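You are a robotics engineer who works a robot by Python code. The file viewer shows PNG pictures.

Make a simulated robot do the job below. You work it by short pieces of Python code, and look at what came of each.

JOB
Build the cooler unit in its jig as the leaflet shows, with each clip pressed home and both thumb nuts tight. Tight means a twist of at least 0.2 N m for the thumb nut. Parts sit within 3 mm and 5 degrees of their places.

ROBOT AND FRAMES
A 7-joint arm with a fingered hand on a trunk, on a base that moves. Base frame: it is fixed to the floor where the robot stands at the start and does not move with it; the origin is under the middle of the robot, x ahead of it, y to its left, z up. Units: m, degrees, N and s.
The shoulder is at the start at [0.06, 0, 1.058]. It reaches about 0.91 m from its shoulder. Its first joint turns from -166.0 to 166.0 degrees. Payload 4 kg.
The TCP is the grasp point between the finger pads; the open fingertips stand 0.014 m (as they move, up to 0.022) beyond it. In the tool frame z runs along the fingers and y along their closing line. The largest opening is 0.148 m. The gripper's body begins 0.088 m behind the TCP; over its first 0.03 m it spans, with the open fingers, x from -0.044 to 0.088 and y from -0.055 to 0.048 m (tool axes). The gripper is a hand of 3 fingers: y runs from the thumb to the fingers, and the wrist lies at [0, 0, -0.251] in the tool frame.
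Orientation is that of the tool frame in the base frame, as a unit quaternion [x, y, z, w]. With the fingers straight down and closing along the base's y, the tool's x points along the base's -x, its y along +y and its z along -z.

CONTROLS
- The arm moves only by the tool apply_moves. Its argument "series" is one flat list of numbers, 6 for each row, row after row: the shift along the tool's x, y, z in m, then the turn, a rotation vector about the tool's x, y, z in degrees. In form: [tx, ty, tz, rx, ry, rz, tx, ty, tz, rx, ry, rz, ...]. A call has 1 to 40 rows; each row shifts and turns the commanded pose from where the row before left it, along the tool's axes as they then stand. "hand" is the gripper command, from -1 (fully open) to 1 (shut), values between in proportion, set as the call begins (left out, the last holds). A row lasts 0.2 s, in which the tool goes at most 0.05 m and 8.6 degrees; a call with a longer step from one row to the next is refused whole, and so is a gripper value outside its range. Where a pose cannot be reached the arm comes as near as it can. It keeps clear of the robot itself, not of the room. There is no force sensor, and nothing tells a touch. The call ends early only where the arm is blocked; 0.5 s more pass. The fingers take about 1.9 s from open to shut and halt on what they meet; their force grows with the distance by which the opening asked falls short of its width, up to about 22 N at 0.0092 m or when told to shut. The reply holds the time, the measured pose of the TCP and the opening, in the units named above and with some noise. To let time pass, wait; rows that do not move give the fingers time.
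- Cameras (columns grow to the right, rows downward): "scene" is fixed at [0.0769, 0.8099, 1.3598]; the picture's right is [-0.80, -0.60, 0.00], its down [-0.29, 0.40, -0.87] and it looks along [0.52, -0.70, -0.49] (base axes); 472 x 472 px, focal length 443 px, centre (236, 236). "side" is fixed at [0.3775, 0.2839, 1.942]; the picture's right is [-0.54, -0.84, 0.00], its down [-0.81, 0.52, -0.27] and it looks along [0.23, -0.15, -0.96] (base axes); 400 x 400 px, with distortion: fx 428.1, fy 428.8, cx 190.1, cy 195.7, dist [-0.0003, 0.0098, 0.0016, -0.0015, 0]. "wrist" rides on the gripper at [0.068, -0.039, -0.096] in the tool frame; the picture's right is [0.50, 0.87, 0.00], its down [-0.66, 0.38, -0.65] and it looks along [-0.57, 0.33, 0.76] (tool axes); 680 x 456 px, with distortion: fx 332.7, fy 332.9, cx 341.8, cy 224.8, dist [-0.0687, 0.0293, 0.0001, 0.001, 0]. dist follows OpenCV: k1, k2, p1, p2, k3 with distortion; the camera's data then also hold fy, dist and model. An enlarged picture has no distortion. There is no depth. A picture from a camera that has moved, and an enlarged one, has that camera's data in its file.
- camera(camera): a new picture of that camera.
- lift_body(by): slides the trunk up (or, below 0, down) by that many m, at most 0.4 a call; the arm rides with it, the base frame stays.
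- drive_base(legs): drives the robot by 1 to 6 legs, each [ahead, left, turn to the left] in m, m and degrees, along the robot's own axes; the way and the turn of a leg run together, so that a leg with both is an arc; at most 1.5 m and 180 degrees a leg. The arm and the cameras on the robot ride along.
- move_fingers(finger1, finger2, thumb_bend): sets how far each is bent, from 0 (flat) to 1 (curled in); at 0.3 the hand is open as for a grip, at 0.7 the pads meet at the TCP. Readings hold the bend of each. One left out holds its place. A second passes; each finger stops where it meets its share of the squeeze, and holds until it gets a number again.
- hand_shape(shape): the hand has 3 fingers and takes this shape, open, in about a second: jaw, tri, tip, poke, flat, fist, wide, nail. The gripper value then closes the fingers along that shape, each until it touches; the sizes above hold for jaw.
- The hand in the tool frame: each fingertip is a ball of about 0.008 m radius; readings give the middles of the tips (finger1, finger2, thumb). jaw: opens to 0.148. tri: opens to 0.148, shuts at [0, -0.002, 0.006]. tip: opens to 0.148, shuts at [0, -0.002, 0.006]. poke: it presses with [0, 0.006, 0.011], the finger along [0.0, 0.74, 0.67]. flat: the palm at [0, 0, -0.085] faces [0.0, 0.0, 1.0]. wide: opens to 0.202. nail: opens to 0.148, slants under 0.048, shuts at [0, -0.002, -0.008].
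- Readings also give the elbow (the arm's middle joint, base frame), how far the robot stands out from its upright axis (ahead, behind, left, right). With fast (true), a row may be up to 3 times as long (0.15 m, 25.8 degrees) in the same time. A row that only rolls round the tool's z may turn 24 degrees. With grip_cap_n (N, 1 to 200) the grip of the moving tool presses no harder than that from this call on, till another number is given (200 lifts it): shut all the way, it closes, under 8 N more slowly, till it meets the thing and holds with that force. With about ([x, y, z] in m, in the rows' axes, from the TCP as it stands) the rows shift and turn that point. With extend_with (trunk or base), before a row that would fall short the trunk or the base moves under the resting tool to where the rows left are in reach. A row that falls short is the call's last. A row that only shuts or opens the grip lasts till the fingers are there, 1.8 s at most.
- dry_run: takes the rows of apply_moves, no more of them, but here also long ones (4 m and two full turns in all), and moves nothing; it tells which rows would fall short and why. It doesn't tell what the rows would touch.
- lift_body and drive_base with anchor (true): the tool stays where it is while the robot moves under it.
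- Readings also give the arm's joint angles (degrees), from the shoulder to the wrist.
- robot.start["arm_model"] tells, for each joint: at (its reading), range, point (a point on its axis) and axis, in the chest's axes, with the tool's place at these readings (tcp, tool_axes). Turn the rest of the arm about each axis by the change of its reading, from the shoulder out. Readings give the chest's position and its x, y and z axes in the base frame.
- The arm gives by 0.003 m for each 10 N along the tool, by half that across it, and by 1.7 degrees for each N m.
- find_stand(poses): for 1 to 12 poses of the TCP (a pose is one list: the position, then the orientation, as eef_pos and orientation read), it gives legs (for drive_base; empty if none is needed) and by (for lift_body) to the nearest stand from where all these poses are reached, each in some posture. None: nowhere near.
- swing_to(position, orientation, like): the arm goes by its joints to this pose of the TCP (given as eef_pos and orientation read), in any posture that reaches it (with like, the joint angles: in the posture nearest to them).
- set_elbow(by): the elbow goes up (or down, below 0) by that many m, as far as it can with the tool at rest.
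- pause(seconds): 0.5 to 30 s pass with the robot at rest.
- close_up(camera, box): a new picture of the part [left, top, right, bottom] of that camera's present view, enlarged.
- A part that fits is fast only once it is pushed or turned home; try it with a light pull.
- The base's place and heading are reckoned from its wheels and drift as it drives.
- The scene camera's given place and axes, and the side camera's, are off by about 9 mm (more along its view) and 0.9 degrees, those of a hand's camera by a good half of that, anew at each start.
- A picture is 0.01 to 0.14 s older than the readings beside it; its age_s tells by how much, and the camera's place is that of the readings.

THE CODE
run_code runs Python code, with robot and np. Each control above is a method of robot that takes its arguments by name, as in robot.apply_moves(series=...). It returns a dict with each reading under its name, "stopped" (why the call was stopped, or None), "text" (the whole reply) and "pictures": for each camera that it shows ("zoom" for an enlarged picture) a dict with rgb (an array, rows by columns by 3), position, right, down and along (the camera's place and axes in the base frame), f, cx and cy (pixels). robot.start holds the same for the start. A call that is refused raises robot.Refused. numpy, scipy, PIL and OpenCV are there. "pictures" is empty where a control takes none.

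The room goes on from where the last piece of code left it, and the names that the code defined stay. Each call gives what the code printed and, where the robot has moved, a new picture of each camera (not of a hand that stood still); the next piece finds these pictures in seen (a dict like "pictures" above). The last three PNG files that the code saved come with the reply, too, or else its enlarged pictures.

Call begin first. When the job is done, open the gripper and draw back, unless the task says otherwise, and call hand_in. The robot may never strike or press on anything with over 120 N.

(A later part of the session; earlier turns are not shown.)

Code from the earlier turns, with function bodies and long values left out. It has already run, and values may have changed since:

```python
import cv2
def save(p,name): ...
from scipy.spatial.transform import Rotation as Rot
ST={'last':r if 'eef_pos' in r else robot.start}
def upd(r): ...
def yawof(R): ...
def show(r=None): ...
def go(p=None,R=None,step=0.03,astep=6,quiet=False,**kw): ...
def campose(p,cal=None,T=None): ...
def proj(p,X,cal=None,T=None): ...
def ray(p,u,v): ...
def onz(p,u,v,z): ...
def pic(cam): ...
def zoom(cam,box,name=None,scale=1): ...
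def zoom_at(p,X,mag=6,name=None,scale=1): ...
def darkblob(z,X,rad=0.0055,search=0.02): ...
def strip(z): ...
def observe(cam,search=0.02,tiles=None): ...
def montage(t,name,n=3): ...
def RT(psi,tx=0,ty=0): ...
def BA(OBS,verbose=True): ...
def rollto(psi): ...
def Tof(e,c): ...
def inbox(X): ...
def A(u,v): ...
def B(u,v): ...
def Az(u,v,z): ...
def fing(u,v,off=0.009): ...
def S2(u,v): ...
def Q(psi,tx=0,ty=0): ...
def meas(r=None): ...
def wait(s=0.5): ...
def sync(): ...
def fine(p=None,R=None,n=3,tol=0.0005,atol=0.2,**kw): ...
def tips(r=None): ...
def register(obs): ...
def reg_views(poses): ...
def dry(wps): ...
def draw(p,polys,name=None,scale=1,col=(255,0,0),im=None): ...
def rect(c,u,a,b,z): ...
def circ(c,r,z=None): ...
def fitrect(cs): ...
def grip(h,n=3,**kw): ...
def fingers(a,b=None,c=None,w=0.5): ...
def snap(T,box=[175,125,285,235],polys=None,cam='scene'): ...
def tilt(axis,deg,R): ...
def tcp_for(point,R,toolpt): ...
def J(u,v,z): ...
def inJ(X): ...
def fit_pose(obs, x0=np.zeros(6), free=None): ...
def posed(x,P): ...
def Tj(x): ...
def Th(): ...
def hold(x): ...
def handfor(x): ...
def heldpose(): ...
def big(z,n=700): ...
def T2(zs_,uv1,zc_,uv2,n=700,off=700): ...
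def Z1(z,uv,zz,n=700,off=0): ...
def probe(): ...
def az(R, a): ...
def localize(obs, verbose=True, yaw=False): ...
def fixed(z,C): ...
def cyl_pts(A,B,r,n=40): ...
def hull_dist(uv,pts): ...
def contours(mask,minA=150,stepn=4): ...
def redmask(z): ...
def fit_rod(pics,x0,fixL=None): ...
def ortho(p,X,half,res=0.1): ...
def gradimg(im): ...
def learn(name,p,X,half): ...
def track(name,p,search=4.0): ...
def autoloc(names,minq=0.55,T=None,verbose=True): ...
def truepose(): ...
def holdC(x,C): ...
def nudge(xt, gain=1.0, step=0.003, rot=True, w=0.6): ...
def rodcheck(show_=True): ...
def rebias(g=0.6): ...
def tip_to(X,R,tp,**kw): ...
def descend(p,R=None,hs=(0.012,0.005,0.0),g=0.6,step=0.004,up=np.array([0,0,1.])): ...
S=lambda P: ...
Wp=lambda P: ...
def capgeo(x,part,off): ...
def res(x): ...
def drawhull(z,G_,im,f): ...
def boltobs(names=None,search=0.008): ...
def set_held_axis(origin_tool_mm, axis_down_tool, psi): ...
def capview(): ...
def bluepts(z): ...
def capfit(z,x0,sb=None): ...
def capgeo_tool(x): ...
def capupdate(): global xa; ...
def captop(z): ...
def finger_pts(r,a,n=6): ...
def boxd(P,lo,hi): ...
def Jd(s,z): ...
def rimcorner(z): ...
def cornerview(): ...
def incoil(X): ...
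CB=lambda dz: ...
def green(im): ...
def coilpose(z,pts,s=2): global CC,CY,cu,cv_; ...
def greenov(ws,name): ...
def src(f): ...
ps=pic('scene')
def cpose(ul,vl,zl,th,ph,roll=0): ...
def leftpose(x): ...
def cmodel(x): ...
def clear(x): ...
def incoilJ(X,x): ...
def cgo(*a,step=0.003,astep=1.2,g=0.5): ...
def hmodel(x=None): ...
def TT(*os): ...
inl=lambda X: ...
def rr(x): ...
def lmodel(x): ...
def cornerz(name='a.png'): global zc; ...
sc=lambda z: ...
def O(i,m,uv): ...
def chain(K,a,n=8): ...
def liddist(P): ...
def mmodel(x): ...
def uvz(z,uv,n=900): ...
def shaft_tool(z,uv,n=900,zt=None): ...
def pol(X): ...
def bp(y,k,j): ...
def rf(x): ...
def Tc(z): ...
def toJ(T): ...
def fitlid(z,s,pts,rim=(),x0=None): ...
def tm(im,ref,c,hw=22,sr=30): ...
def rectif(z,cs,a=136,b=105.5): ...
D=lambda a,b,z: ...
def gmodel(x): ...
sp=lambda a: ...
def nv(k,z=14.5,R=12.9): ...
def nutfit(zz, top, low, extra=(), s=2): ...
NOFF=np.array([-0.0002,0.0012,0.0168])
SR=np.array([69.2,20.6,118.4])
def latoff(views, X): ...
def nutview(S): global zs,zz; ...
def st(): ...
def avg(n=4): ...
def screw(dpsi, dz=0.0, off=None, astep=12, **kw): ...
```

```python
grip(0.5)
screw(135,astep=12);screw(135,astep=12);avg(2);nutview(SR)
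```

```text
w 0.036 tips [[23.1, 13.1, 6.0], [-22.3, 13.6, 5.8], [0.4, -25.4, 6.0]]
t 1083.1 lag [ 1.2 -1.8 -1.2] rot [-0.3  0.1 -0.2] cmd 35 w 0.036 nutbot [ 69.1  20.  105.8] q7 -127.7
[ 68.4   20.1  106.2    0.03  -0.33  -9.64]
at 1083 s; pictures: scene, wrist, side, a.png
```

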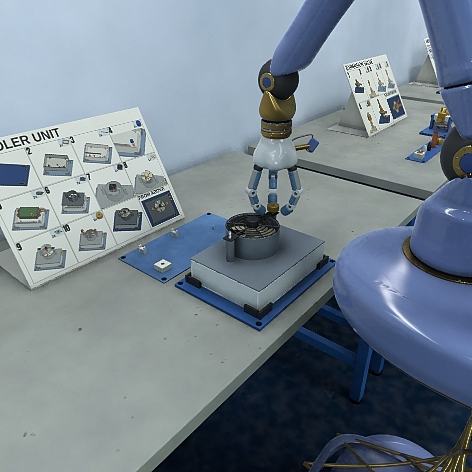

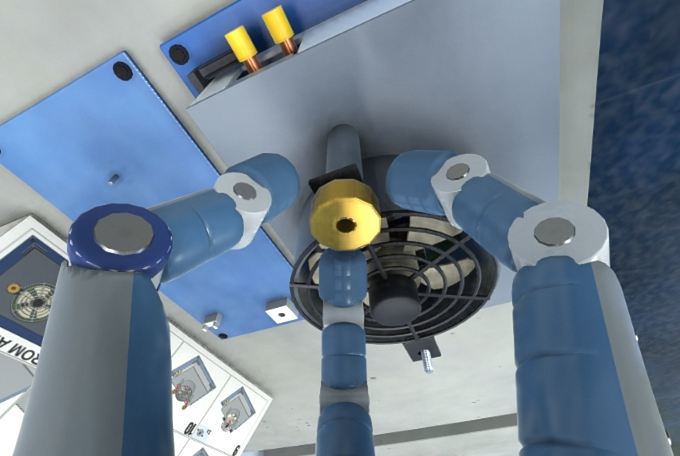

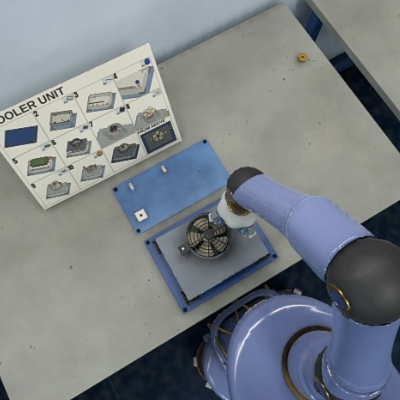

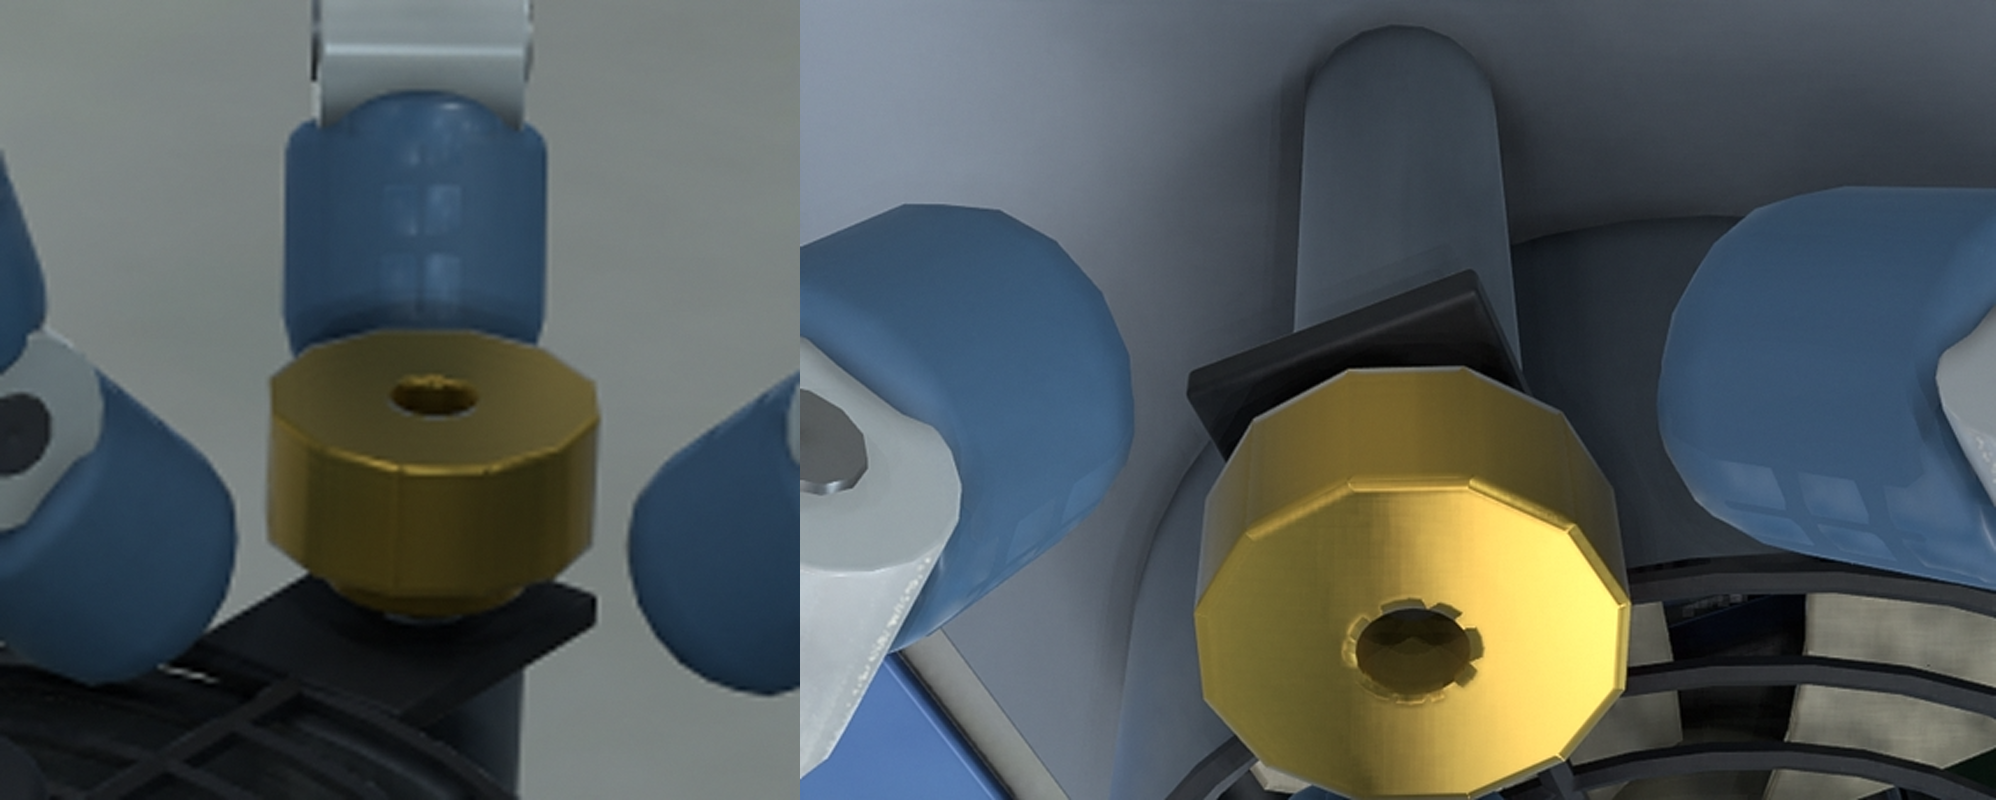

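```python
def wz(): return zoom('wrist',[293,150,393,260])
def turnlook(steps,S,dz=-0.0002,astep=8):
    ims=[]
    for d in steps:
        r=screw(d,dz=dz*abs(d)/90,astep=astep);avg(1)
        print('   tips',(np.array(ST['last']['fingertips'])*1000).round(1).tolist())
        a=zoom_at(ps,J(*S)+[0,0,0.000],18)['rgb'];b=wz()['rgb']
        ims.append(np.vstack([cv2.resize(a,(500,500),interpolation=cv2.INTER_CUBIC),cv2.resize(b,(500,550),interpolation=cv2.INTER_CUBIC)]))
        if r['stopped']:break
    save(np.hstack(ims),'a.png')
grip(1,grip_cap_n=7)
turnlook([-90,-90,-90],SR)
```

```text
w 0.0201 tips [[16.7, 9.4, 5.8], [-16.0, 8.6, 5.7], [1.1, -16.7, 5.8]]
t 1088.9 lag [ 1.  -0.8 -0.7] rot [-0.1  0.1  0.1] cmd -55 w 0.0212 nutbot [ 68.1  19.7 106.1] q7 -49.6
   tips [[16.7, 9.4, 5.8], [-15.9, 9.0, 6.0], [0.4, -17.8, 5.5]]
t 1092.1 lag [ 0.7 -1.9 -1. ] rot [-0.1  0.1  0. ] cmd -145 w 0.022 nutbot [ 69.2  19.5 105.6] q7 27.2
   tips [[16.7, 9.4, 5.8], [-15.9, 9.0, 6.0], [-0.1, -18.2, 4.6]]
t 1095.3 lag [ 0.5 -1.2 -2.1] rot [-0.3  0.   0.2] cmd -235 w 0.022 nutbot [ 68.5  19.2 104.3] q7 101.3
   tips [[16.6, 8.3, 5.7], [-16.0, 9.2, 5.9], [-0.1, -18.2, 4.6]]
at 1095 s; pictures: scene, wrist, side, a.png
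```

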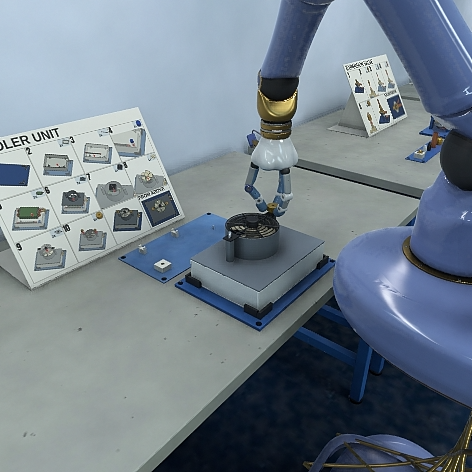

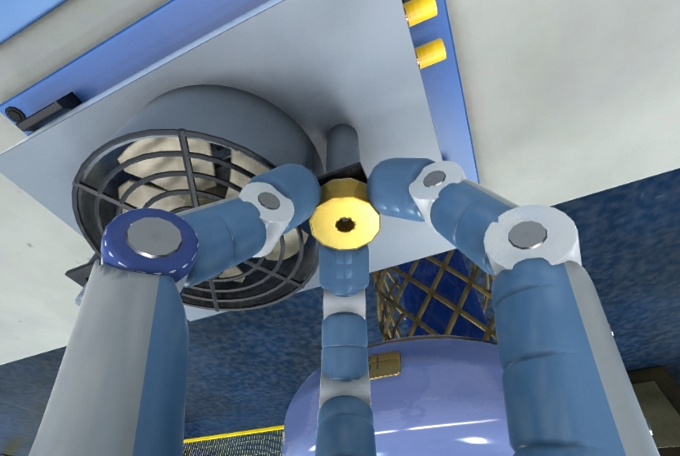

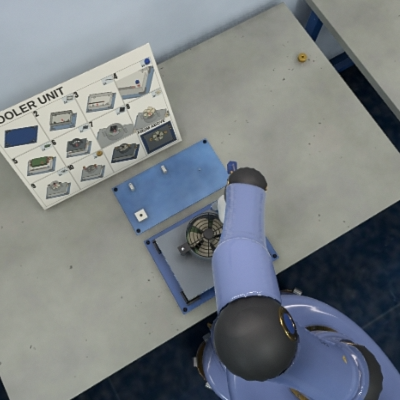

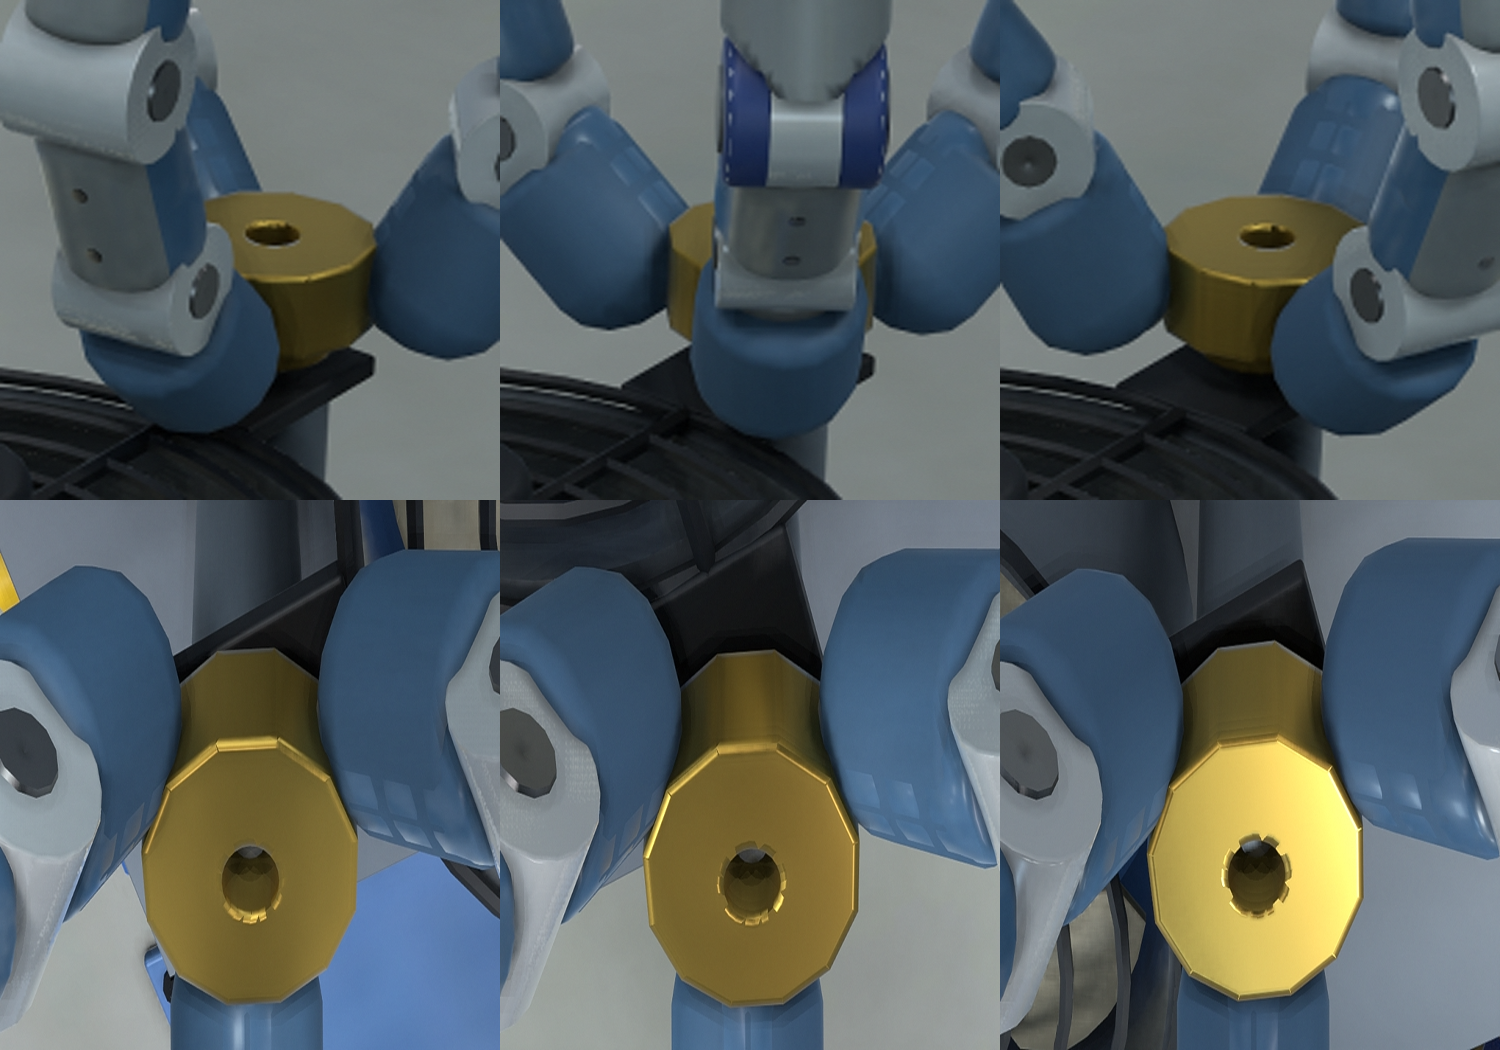

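```python
def wz(): 
    z=zoom('wrist',[263,150,423,257]);z['crop']=z['rgb'][:,130:550];return z
def turnlook(steps,S,dz=-0.0002,astep=8):
    ims=[]
    for d in steps:
        r=screw(d,dz=dz*abs(d)/90,astep=astep);avg(1)
        print('   tips',(np.array(ST['last']['fingertips'])*1000).round(1).tolist())
        a=zoom_at(ps,J(*S)+[0,0,0.000],18)['rgb'];b=wz()['crop']
        ims.append(np.vstack([cv2.resize(a,(500,500),interpolation=cv2.INTER_CUBIC),cv2.resize(b,(500,int(500*b.shape[0]/b.shape[1])),interpolation=cv2.INTER_CUBIC)]))
        if r['stopped']:break
    save(np.hstack(ims),'a.png')
grip(0.5)
screw(135,astep=12,dz=0.0003);screw(135,astep=12,dz=0.0003);avg(2);nutview(SR)
```

```text
w 0.0362 tips [[22.8, 12.8, 5.1], [-23.0, 12.9, 6.4], [-0.2, -26.8, 5.9]]
t 1104.5 lag [ 0.8 -1.7 -2.4] rot [-0.2 -0.1 -0.1] cmd 35 w 0.0362 nutbot [ 69.   19.7 104.6] q7 -128.4
[ 69.7   19.8  107.1    0.16  -0.21  -9.5 ]
at 1104 s; pictures: scene, wrist, side, a.png
```

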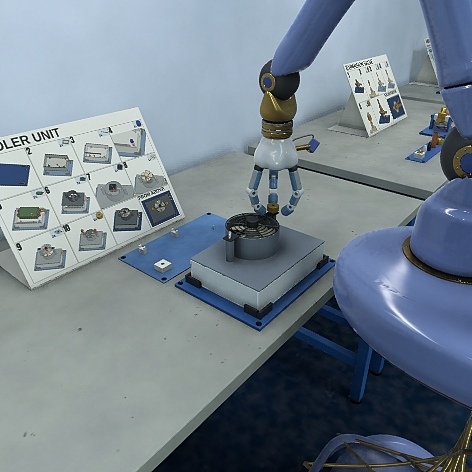

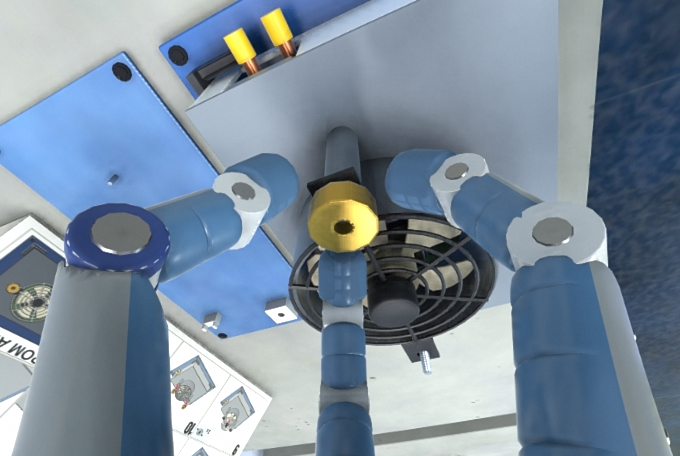

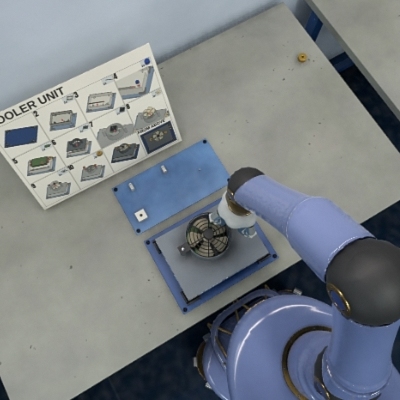

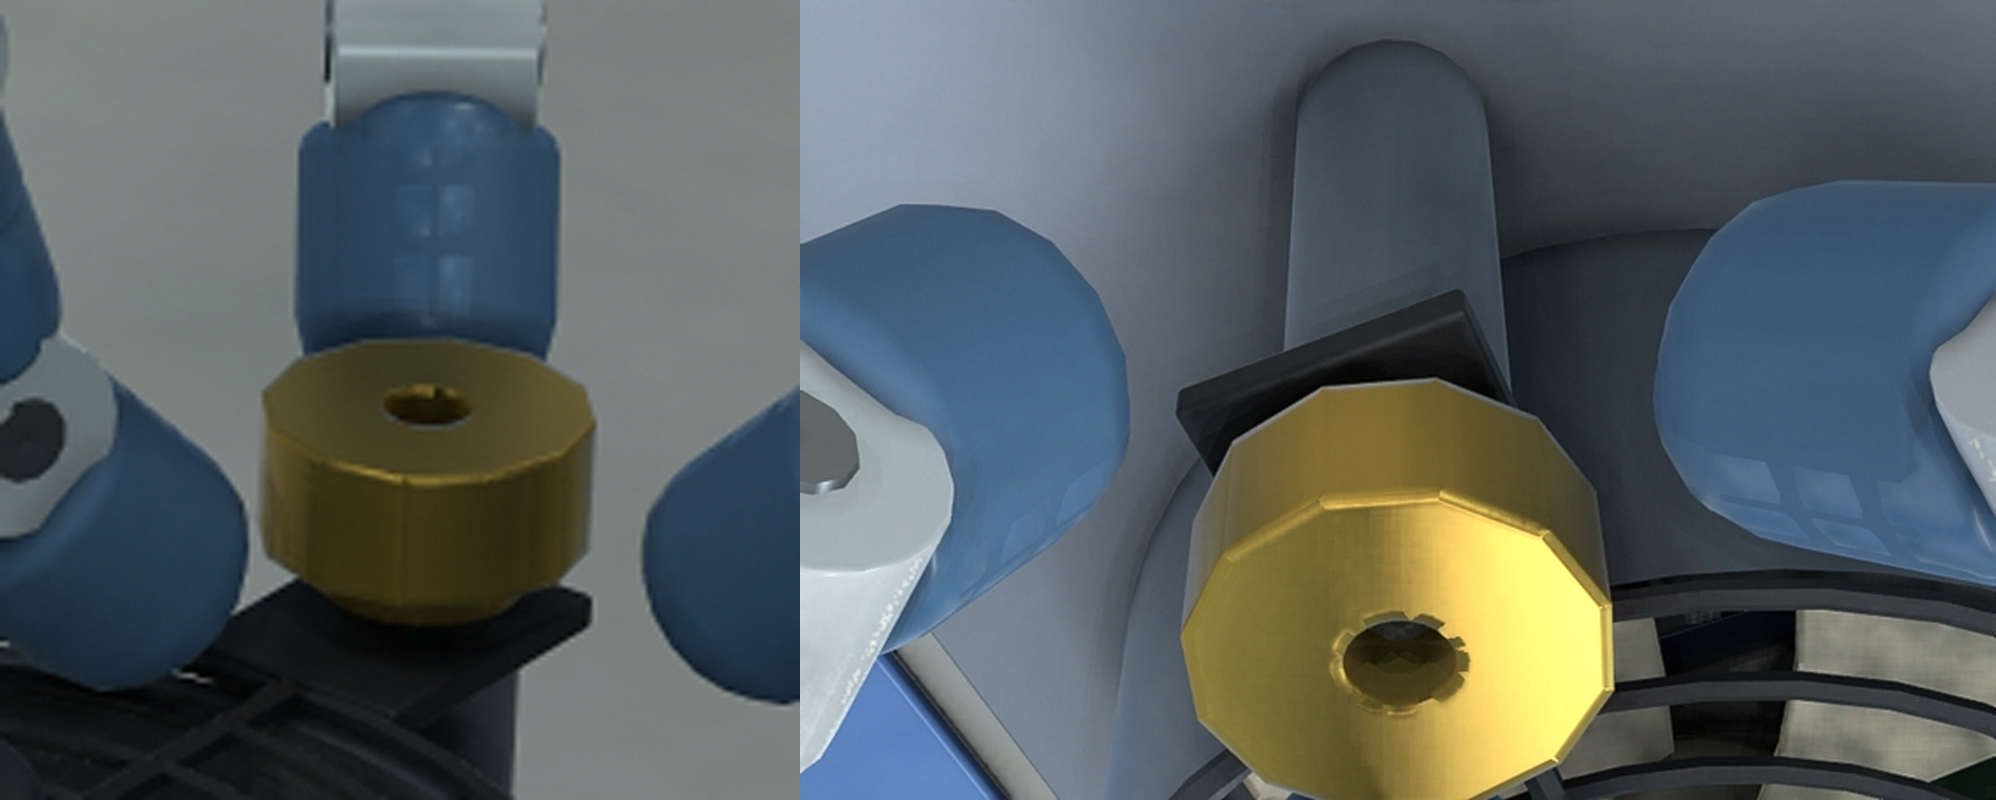

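```python
go(ST['p']+[0,0,0.004],quiet=True);go(ST['p']+[0,0,-0.0022],quiet=True);avg(1)
grip(1,grip_cap_n=7)
turnlook([-1,-89,-90,-90],SR,dz=-0.00015)
```

```text
t 1106.0 lag [-1.3 -1.3 -0.3] rot [-0.3  0.  -0.1] cmd 35 w 0.0362 nutbot [ 68.7  17.5 108.5] q7 -128.2
w 0.0231 tips [[15.2, 8.6, 6.0], [-16.9, 9.5, 4.8], [-0.4, -18.3, 5.6]]
t 1109.0 lag [-1.  -1.3 -0.9] rot [-0.2 -0.1  0.1] cmd 34 w 0.0231 nutbot [ 68.7  17.8 107.9] q7 -127.5
   tips [[15.8, 9.2, 6.1], [-16.5, 10.9, 5.1], [-0.6, -18.7, 4.9]]
t 1112.4 lag [-0.  -1.2 -0.1] rot [-0.1 -0.2 -0. ] cmd -55 w 0.0231 nutbot [ 68.5  18.8 108.5] q7 -49.9
   tips [[16.1, 8.8, 4.8], [-16.9, 9.4, 6.1], [-0.6, -18.7, 4.9]]
t 1115.8 lag [ 0.9 -1.5 -0.2] rot [-0.3 -0.1  0. ] cmd -145 w 0.0229 nutbot [ 68.9  19.7 108.3] q7 27.5
   tips [[16.0, 8.7, 5.1], [-16.5, 9.4, 5.4], [-0.2, -18.2, 6.2]]
t 1119.1 lag [-0.4 -2.7  0.5] rot [-0.1  0.1  0.2] cmd -235 w 0.0223 nutbot [ 70.   18.4 108.8] q7 101.5
   tips [[15.9, 9.2, 5.7], [-16.5, 9.4, 5.4], [0.2, -18.6, 5.5]]
at 1119 s; pictures: scene, wrist, side, a.png
```

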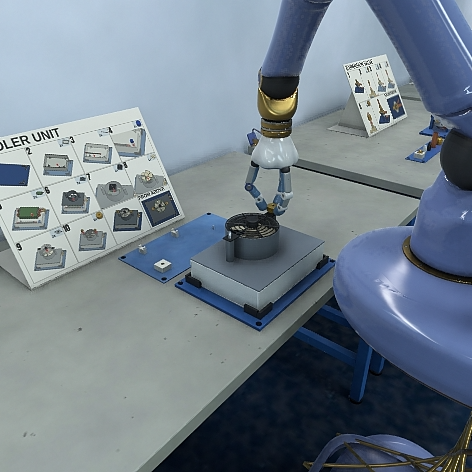

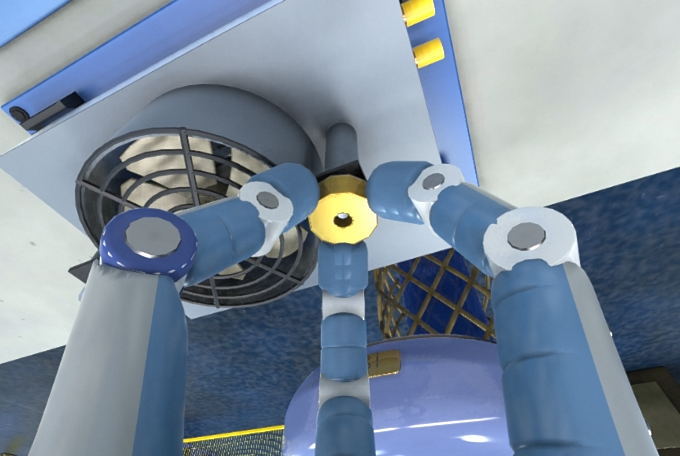

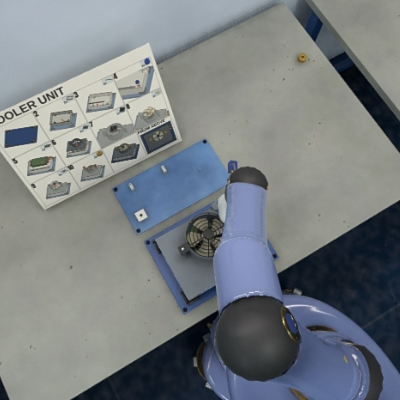

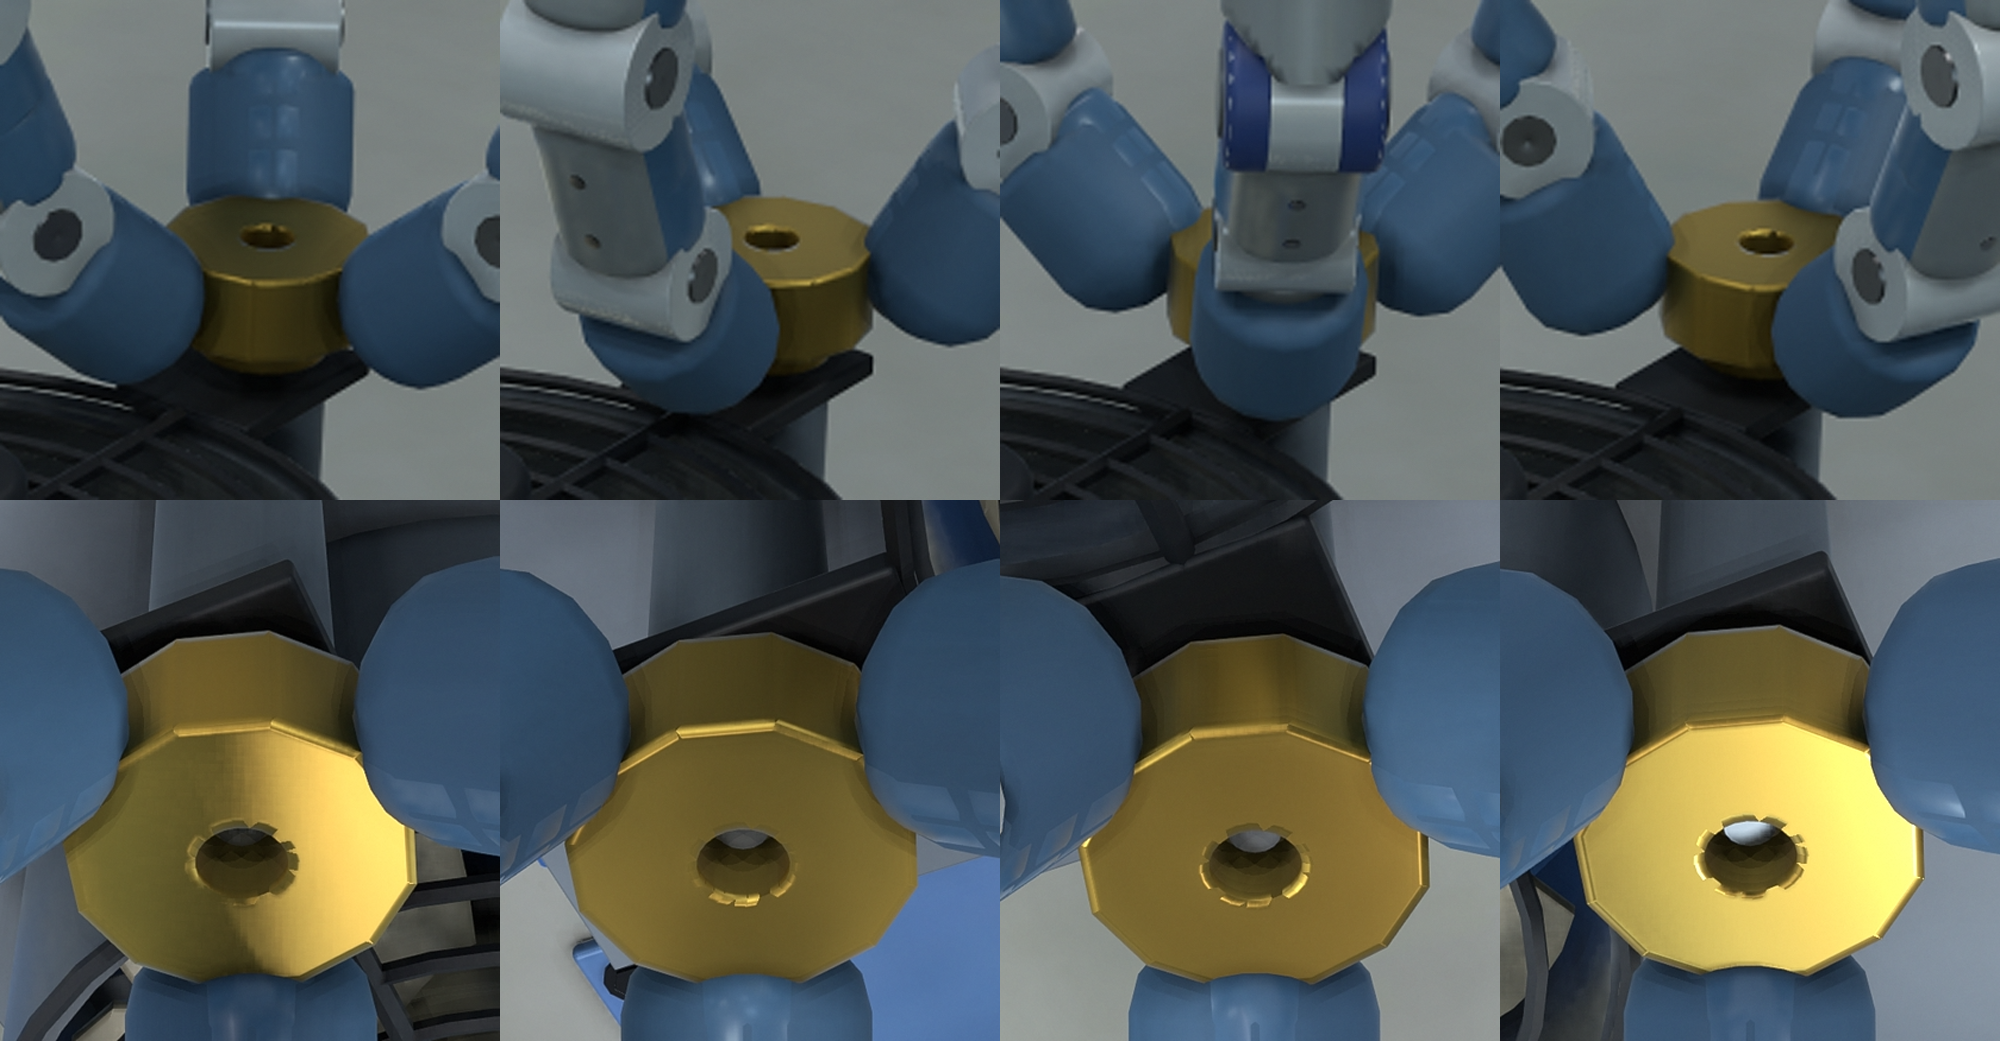

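```python
grip(0.5)
screw(135,astep=12,dz=-0.0005);screw(135,astep=12,dz=-0.0005);avg(1);nutview(SR);im0=cv2.imread('a.png')[:,:,::-1];save(im0,'b.png')
grip(1,grip_cap_n=7)
turnlook([-1,-89,-90,-90],SR,dz=-0.0001)
```

```text
w 0.0358 tips [[23.5, 12.6, 5.8], [-21.3, 12.9, 6.1], [0.1, -25.8, 6.4]]
t 1127.4 lag [-0.8 -1.2  0.6] rot [-0.  -0.3  0. ] cmd 35 w 0.0358 nutbot [ 68.5  18.1 107.9] q7 -128.6
[ 69.3   18.3  109.4    0.22  -0.17  -9.48]
w 0.0219 tips [[15.1, 8.7, 6.2], [-16.8, 10.3, 6.1], [0.3, -18.8, 6.3]]
t 1130.4 lag [-0.1 -1.3  0.2] rot [-0.  -0.3 -0. ] cmd 34 w 0.0215 nutbot [ 68.6  18.7 107.5] q7 -127.8
   tips [[15.1, 8.7, 6.2], [-16.8, 10.3, 6.1], [0.3, -18.1, 4.7]]
t 1133.8 lag [ 0.8 -1.7  0.7] rot [-0.3 -0.1 -0.3] cmd -55 w 0.021 nutbot [ 69.   19.6 107.9] q7 -49.0
   tips [[15.1, 8.7, 6.2], [-17.0, 10.2, 7.3], [0.3, -18.1, 4.7]]
t 1137.1 lag [ 1.  -1.2 -0.3] rot [-0.3  0.  -0.2] cmd -145 w 0.02 nutbot [ 68.5  19.8 106.8] q7 27.9
   tips [[15.1, 8.7, 6.2], [-17.0, 10.2, 7.3], [-0.5, -18.3, 5.7]]
t 1140.4 lag [ 0.7 -1.3  1.1] rot [ 0.2  0.2 -0. ] cmd -235 w 0.0208 nutbot [ 68.4  19.4 108.1] q7 101.9
   tips [[16.1, 9.2, 5.8], [-16.4, 9.6, 7.0], [-0.6, -17.9, 4.7]]
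at 1140 s; pictures: scene, wrist, side, b.png, a.png
```

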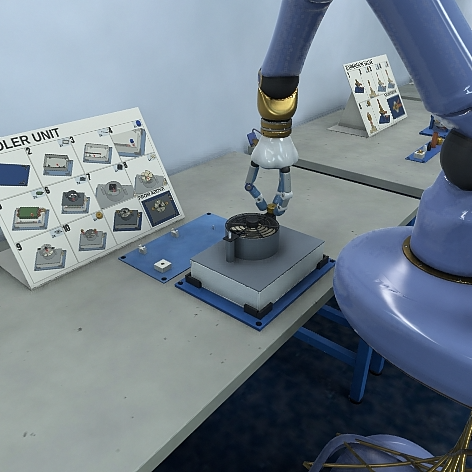

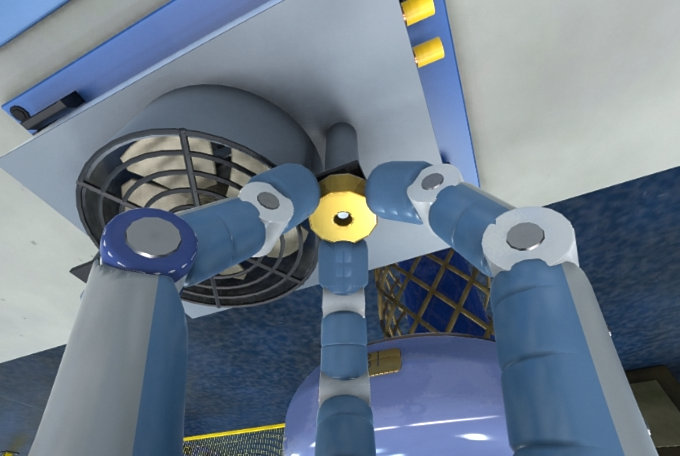

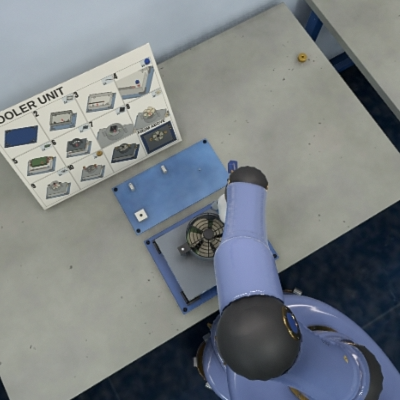

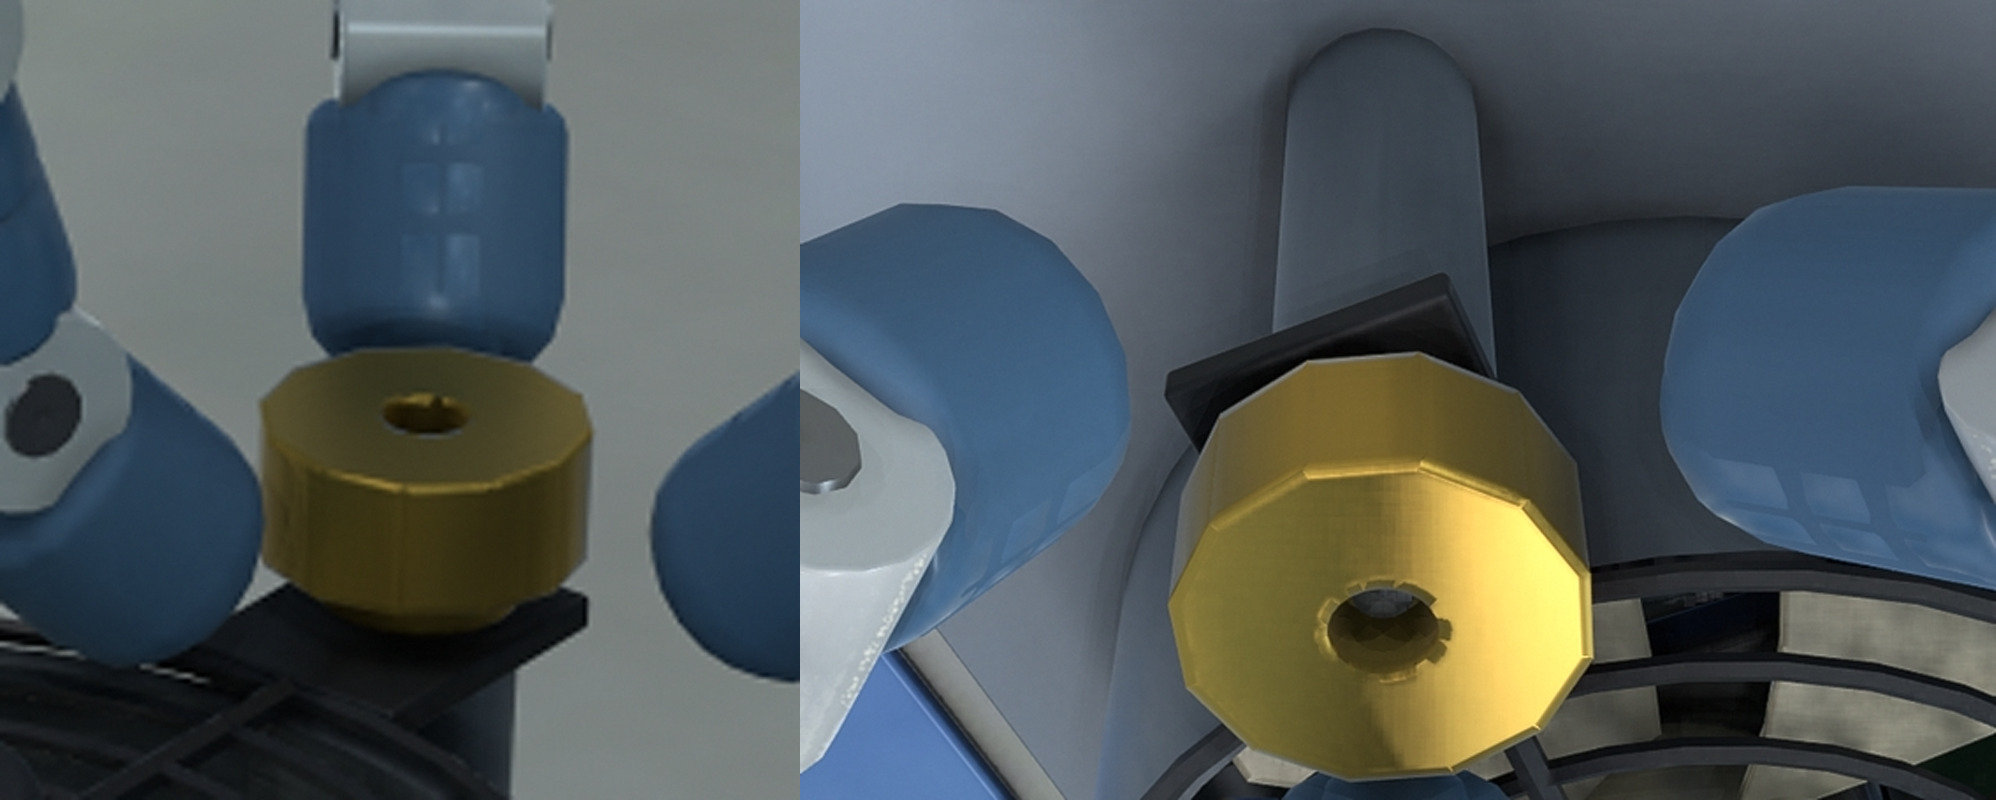

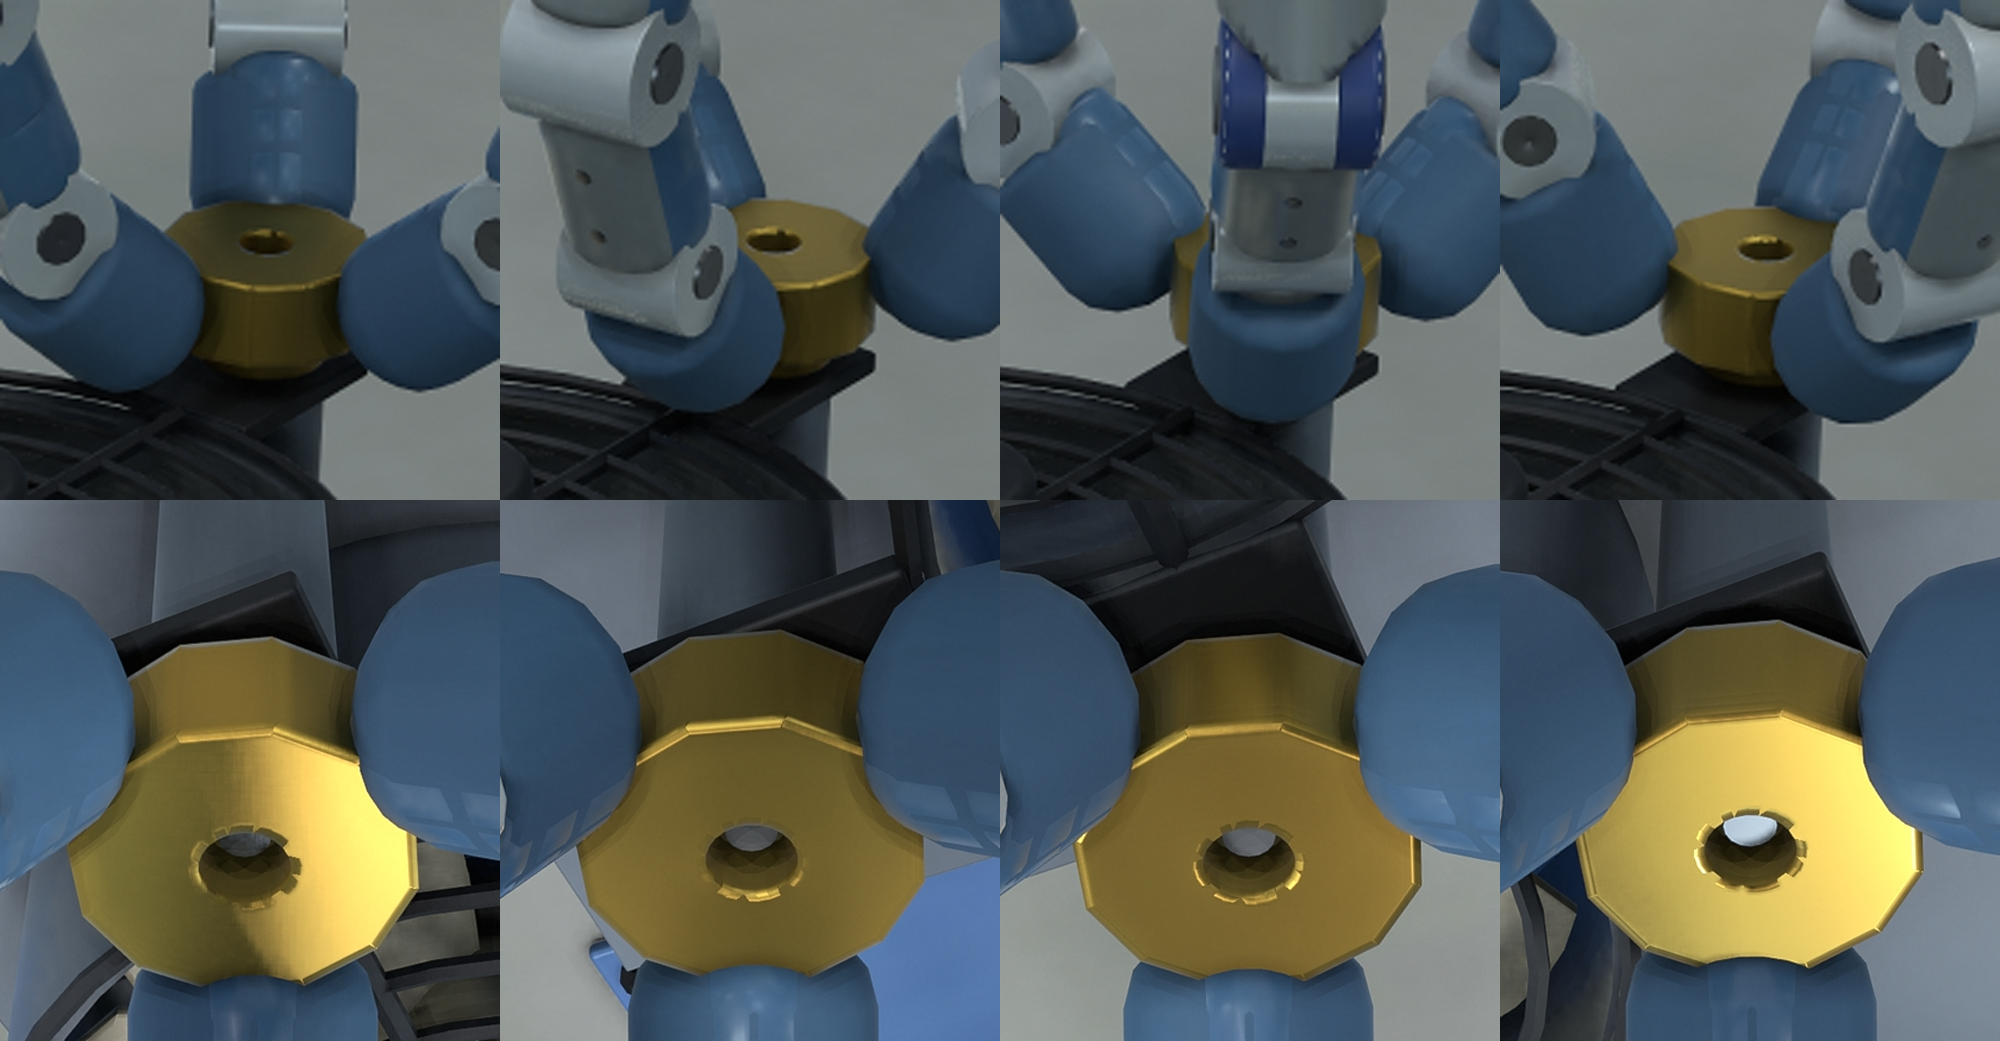

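```python
def cycle(S,dz=0,cap=7,steps=(-1,-89,-90,-90),back=270):
    grip(0.5)
    screw(back/2,astep=12,dz=dz/2);screw(back/2,astep=12,dz=dz/2);avg(1);nutview(S);save(cv2.imread('a.png')[:,:,::-1],'b.png')
    grip(1,grip_cap_n=cap)
    turnlook(steps,S,dz=-0.0001)
cycle(SR,-0.0018)
```

```text
w 0.0368 tips [[23.0, 13.6, 5.7], [-22.5, 14.6, 5.9], [-0.7, -25.8, 6.0]]
t 1148.9 lag [ 0.  -0.7 -0.2] rot [-0.1  0.1  0.2] cmd 35.0 w 0.0368 nutbot [ 68.1  18.8 105. ] q7 -128.0
[ 68.6   20.3  106.6   -0.02  -0.18  -9.15]
w 0.0227 tips [[15.5, 8.5, 6.3], [-17.0, 10.0, 5.9], [0.3, -17.9, 4.2]]
t 1152.2 lag [-0.  -0.6 -0.6] rot [-0.1  0.2  0.2] cmd 34.0 w 0.0226 nutbot [ 67.9  18.7 104.6] q7 -127.1
   tips [[15.5, 8.5, 6.3], [-17.0, 10.0, 5.9], [0.3, -17.9, 4.2]]
t 1155.4 lag [-1.  -1.4 -1. ] rot [ 0.1 -0.1  0.1] cmd -55.0 w 0.0222 nutbot [ 68.7  17.8 104.1] q7 -50.3
   tips [[15.5, 8.5, 6.3], [-17.0, 10.0, 5.9], [0.3, -17.9, 4.2]]
t 1158.6 lag [-0.  -0.3 -0.7] rot [ 0.  -0.1  0.2] cmd -145.0 w 0.0227 nutbot [ 67.6  18.8 104.3] q7 26.4
   tips [[15.5, 8.5, 6.3], [-17.0, 10.0, 5.9], [-0.3, -17.4, 5.0]]
t 1161.8 lag [-0.5 -1.4  0.3] rot [-0.1  0.1 -0.3] cmd -235.0 w 0.0227 nutbot [ 68.7  18.2 105.2] q7 101.2
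   tips [[15.6, 9.6, 6.1], [-17.7, 10.2, 5.6], [-0.3, -17.4, 5.0]]
at 1162 s; pictures: scene, wrist, side, b.png, a.png
```

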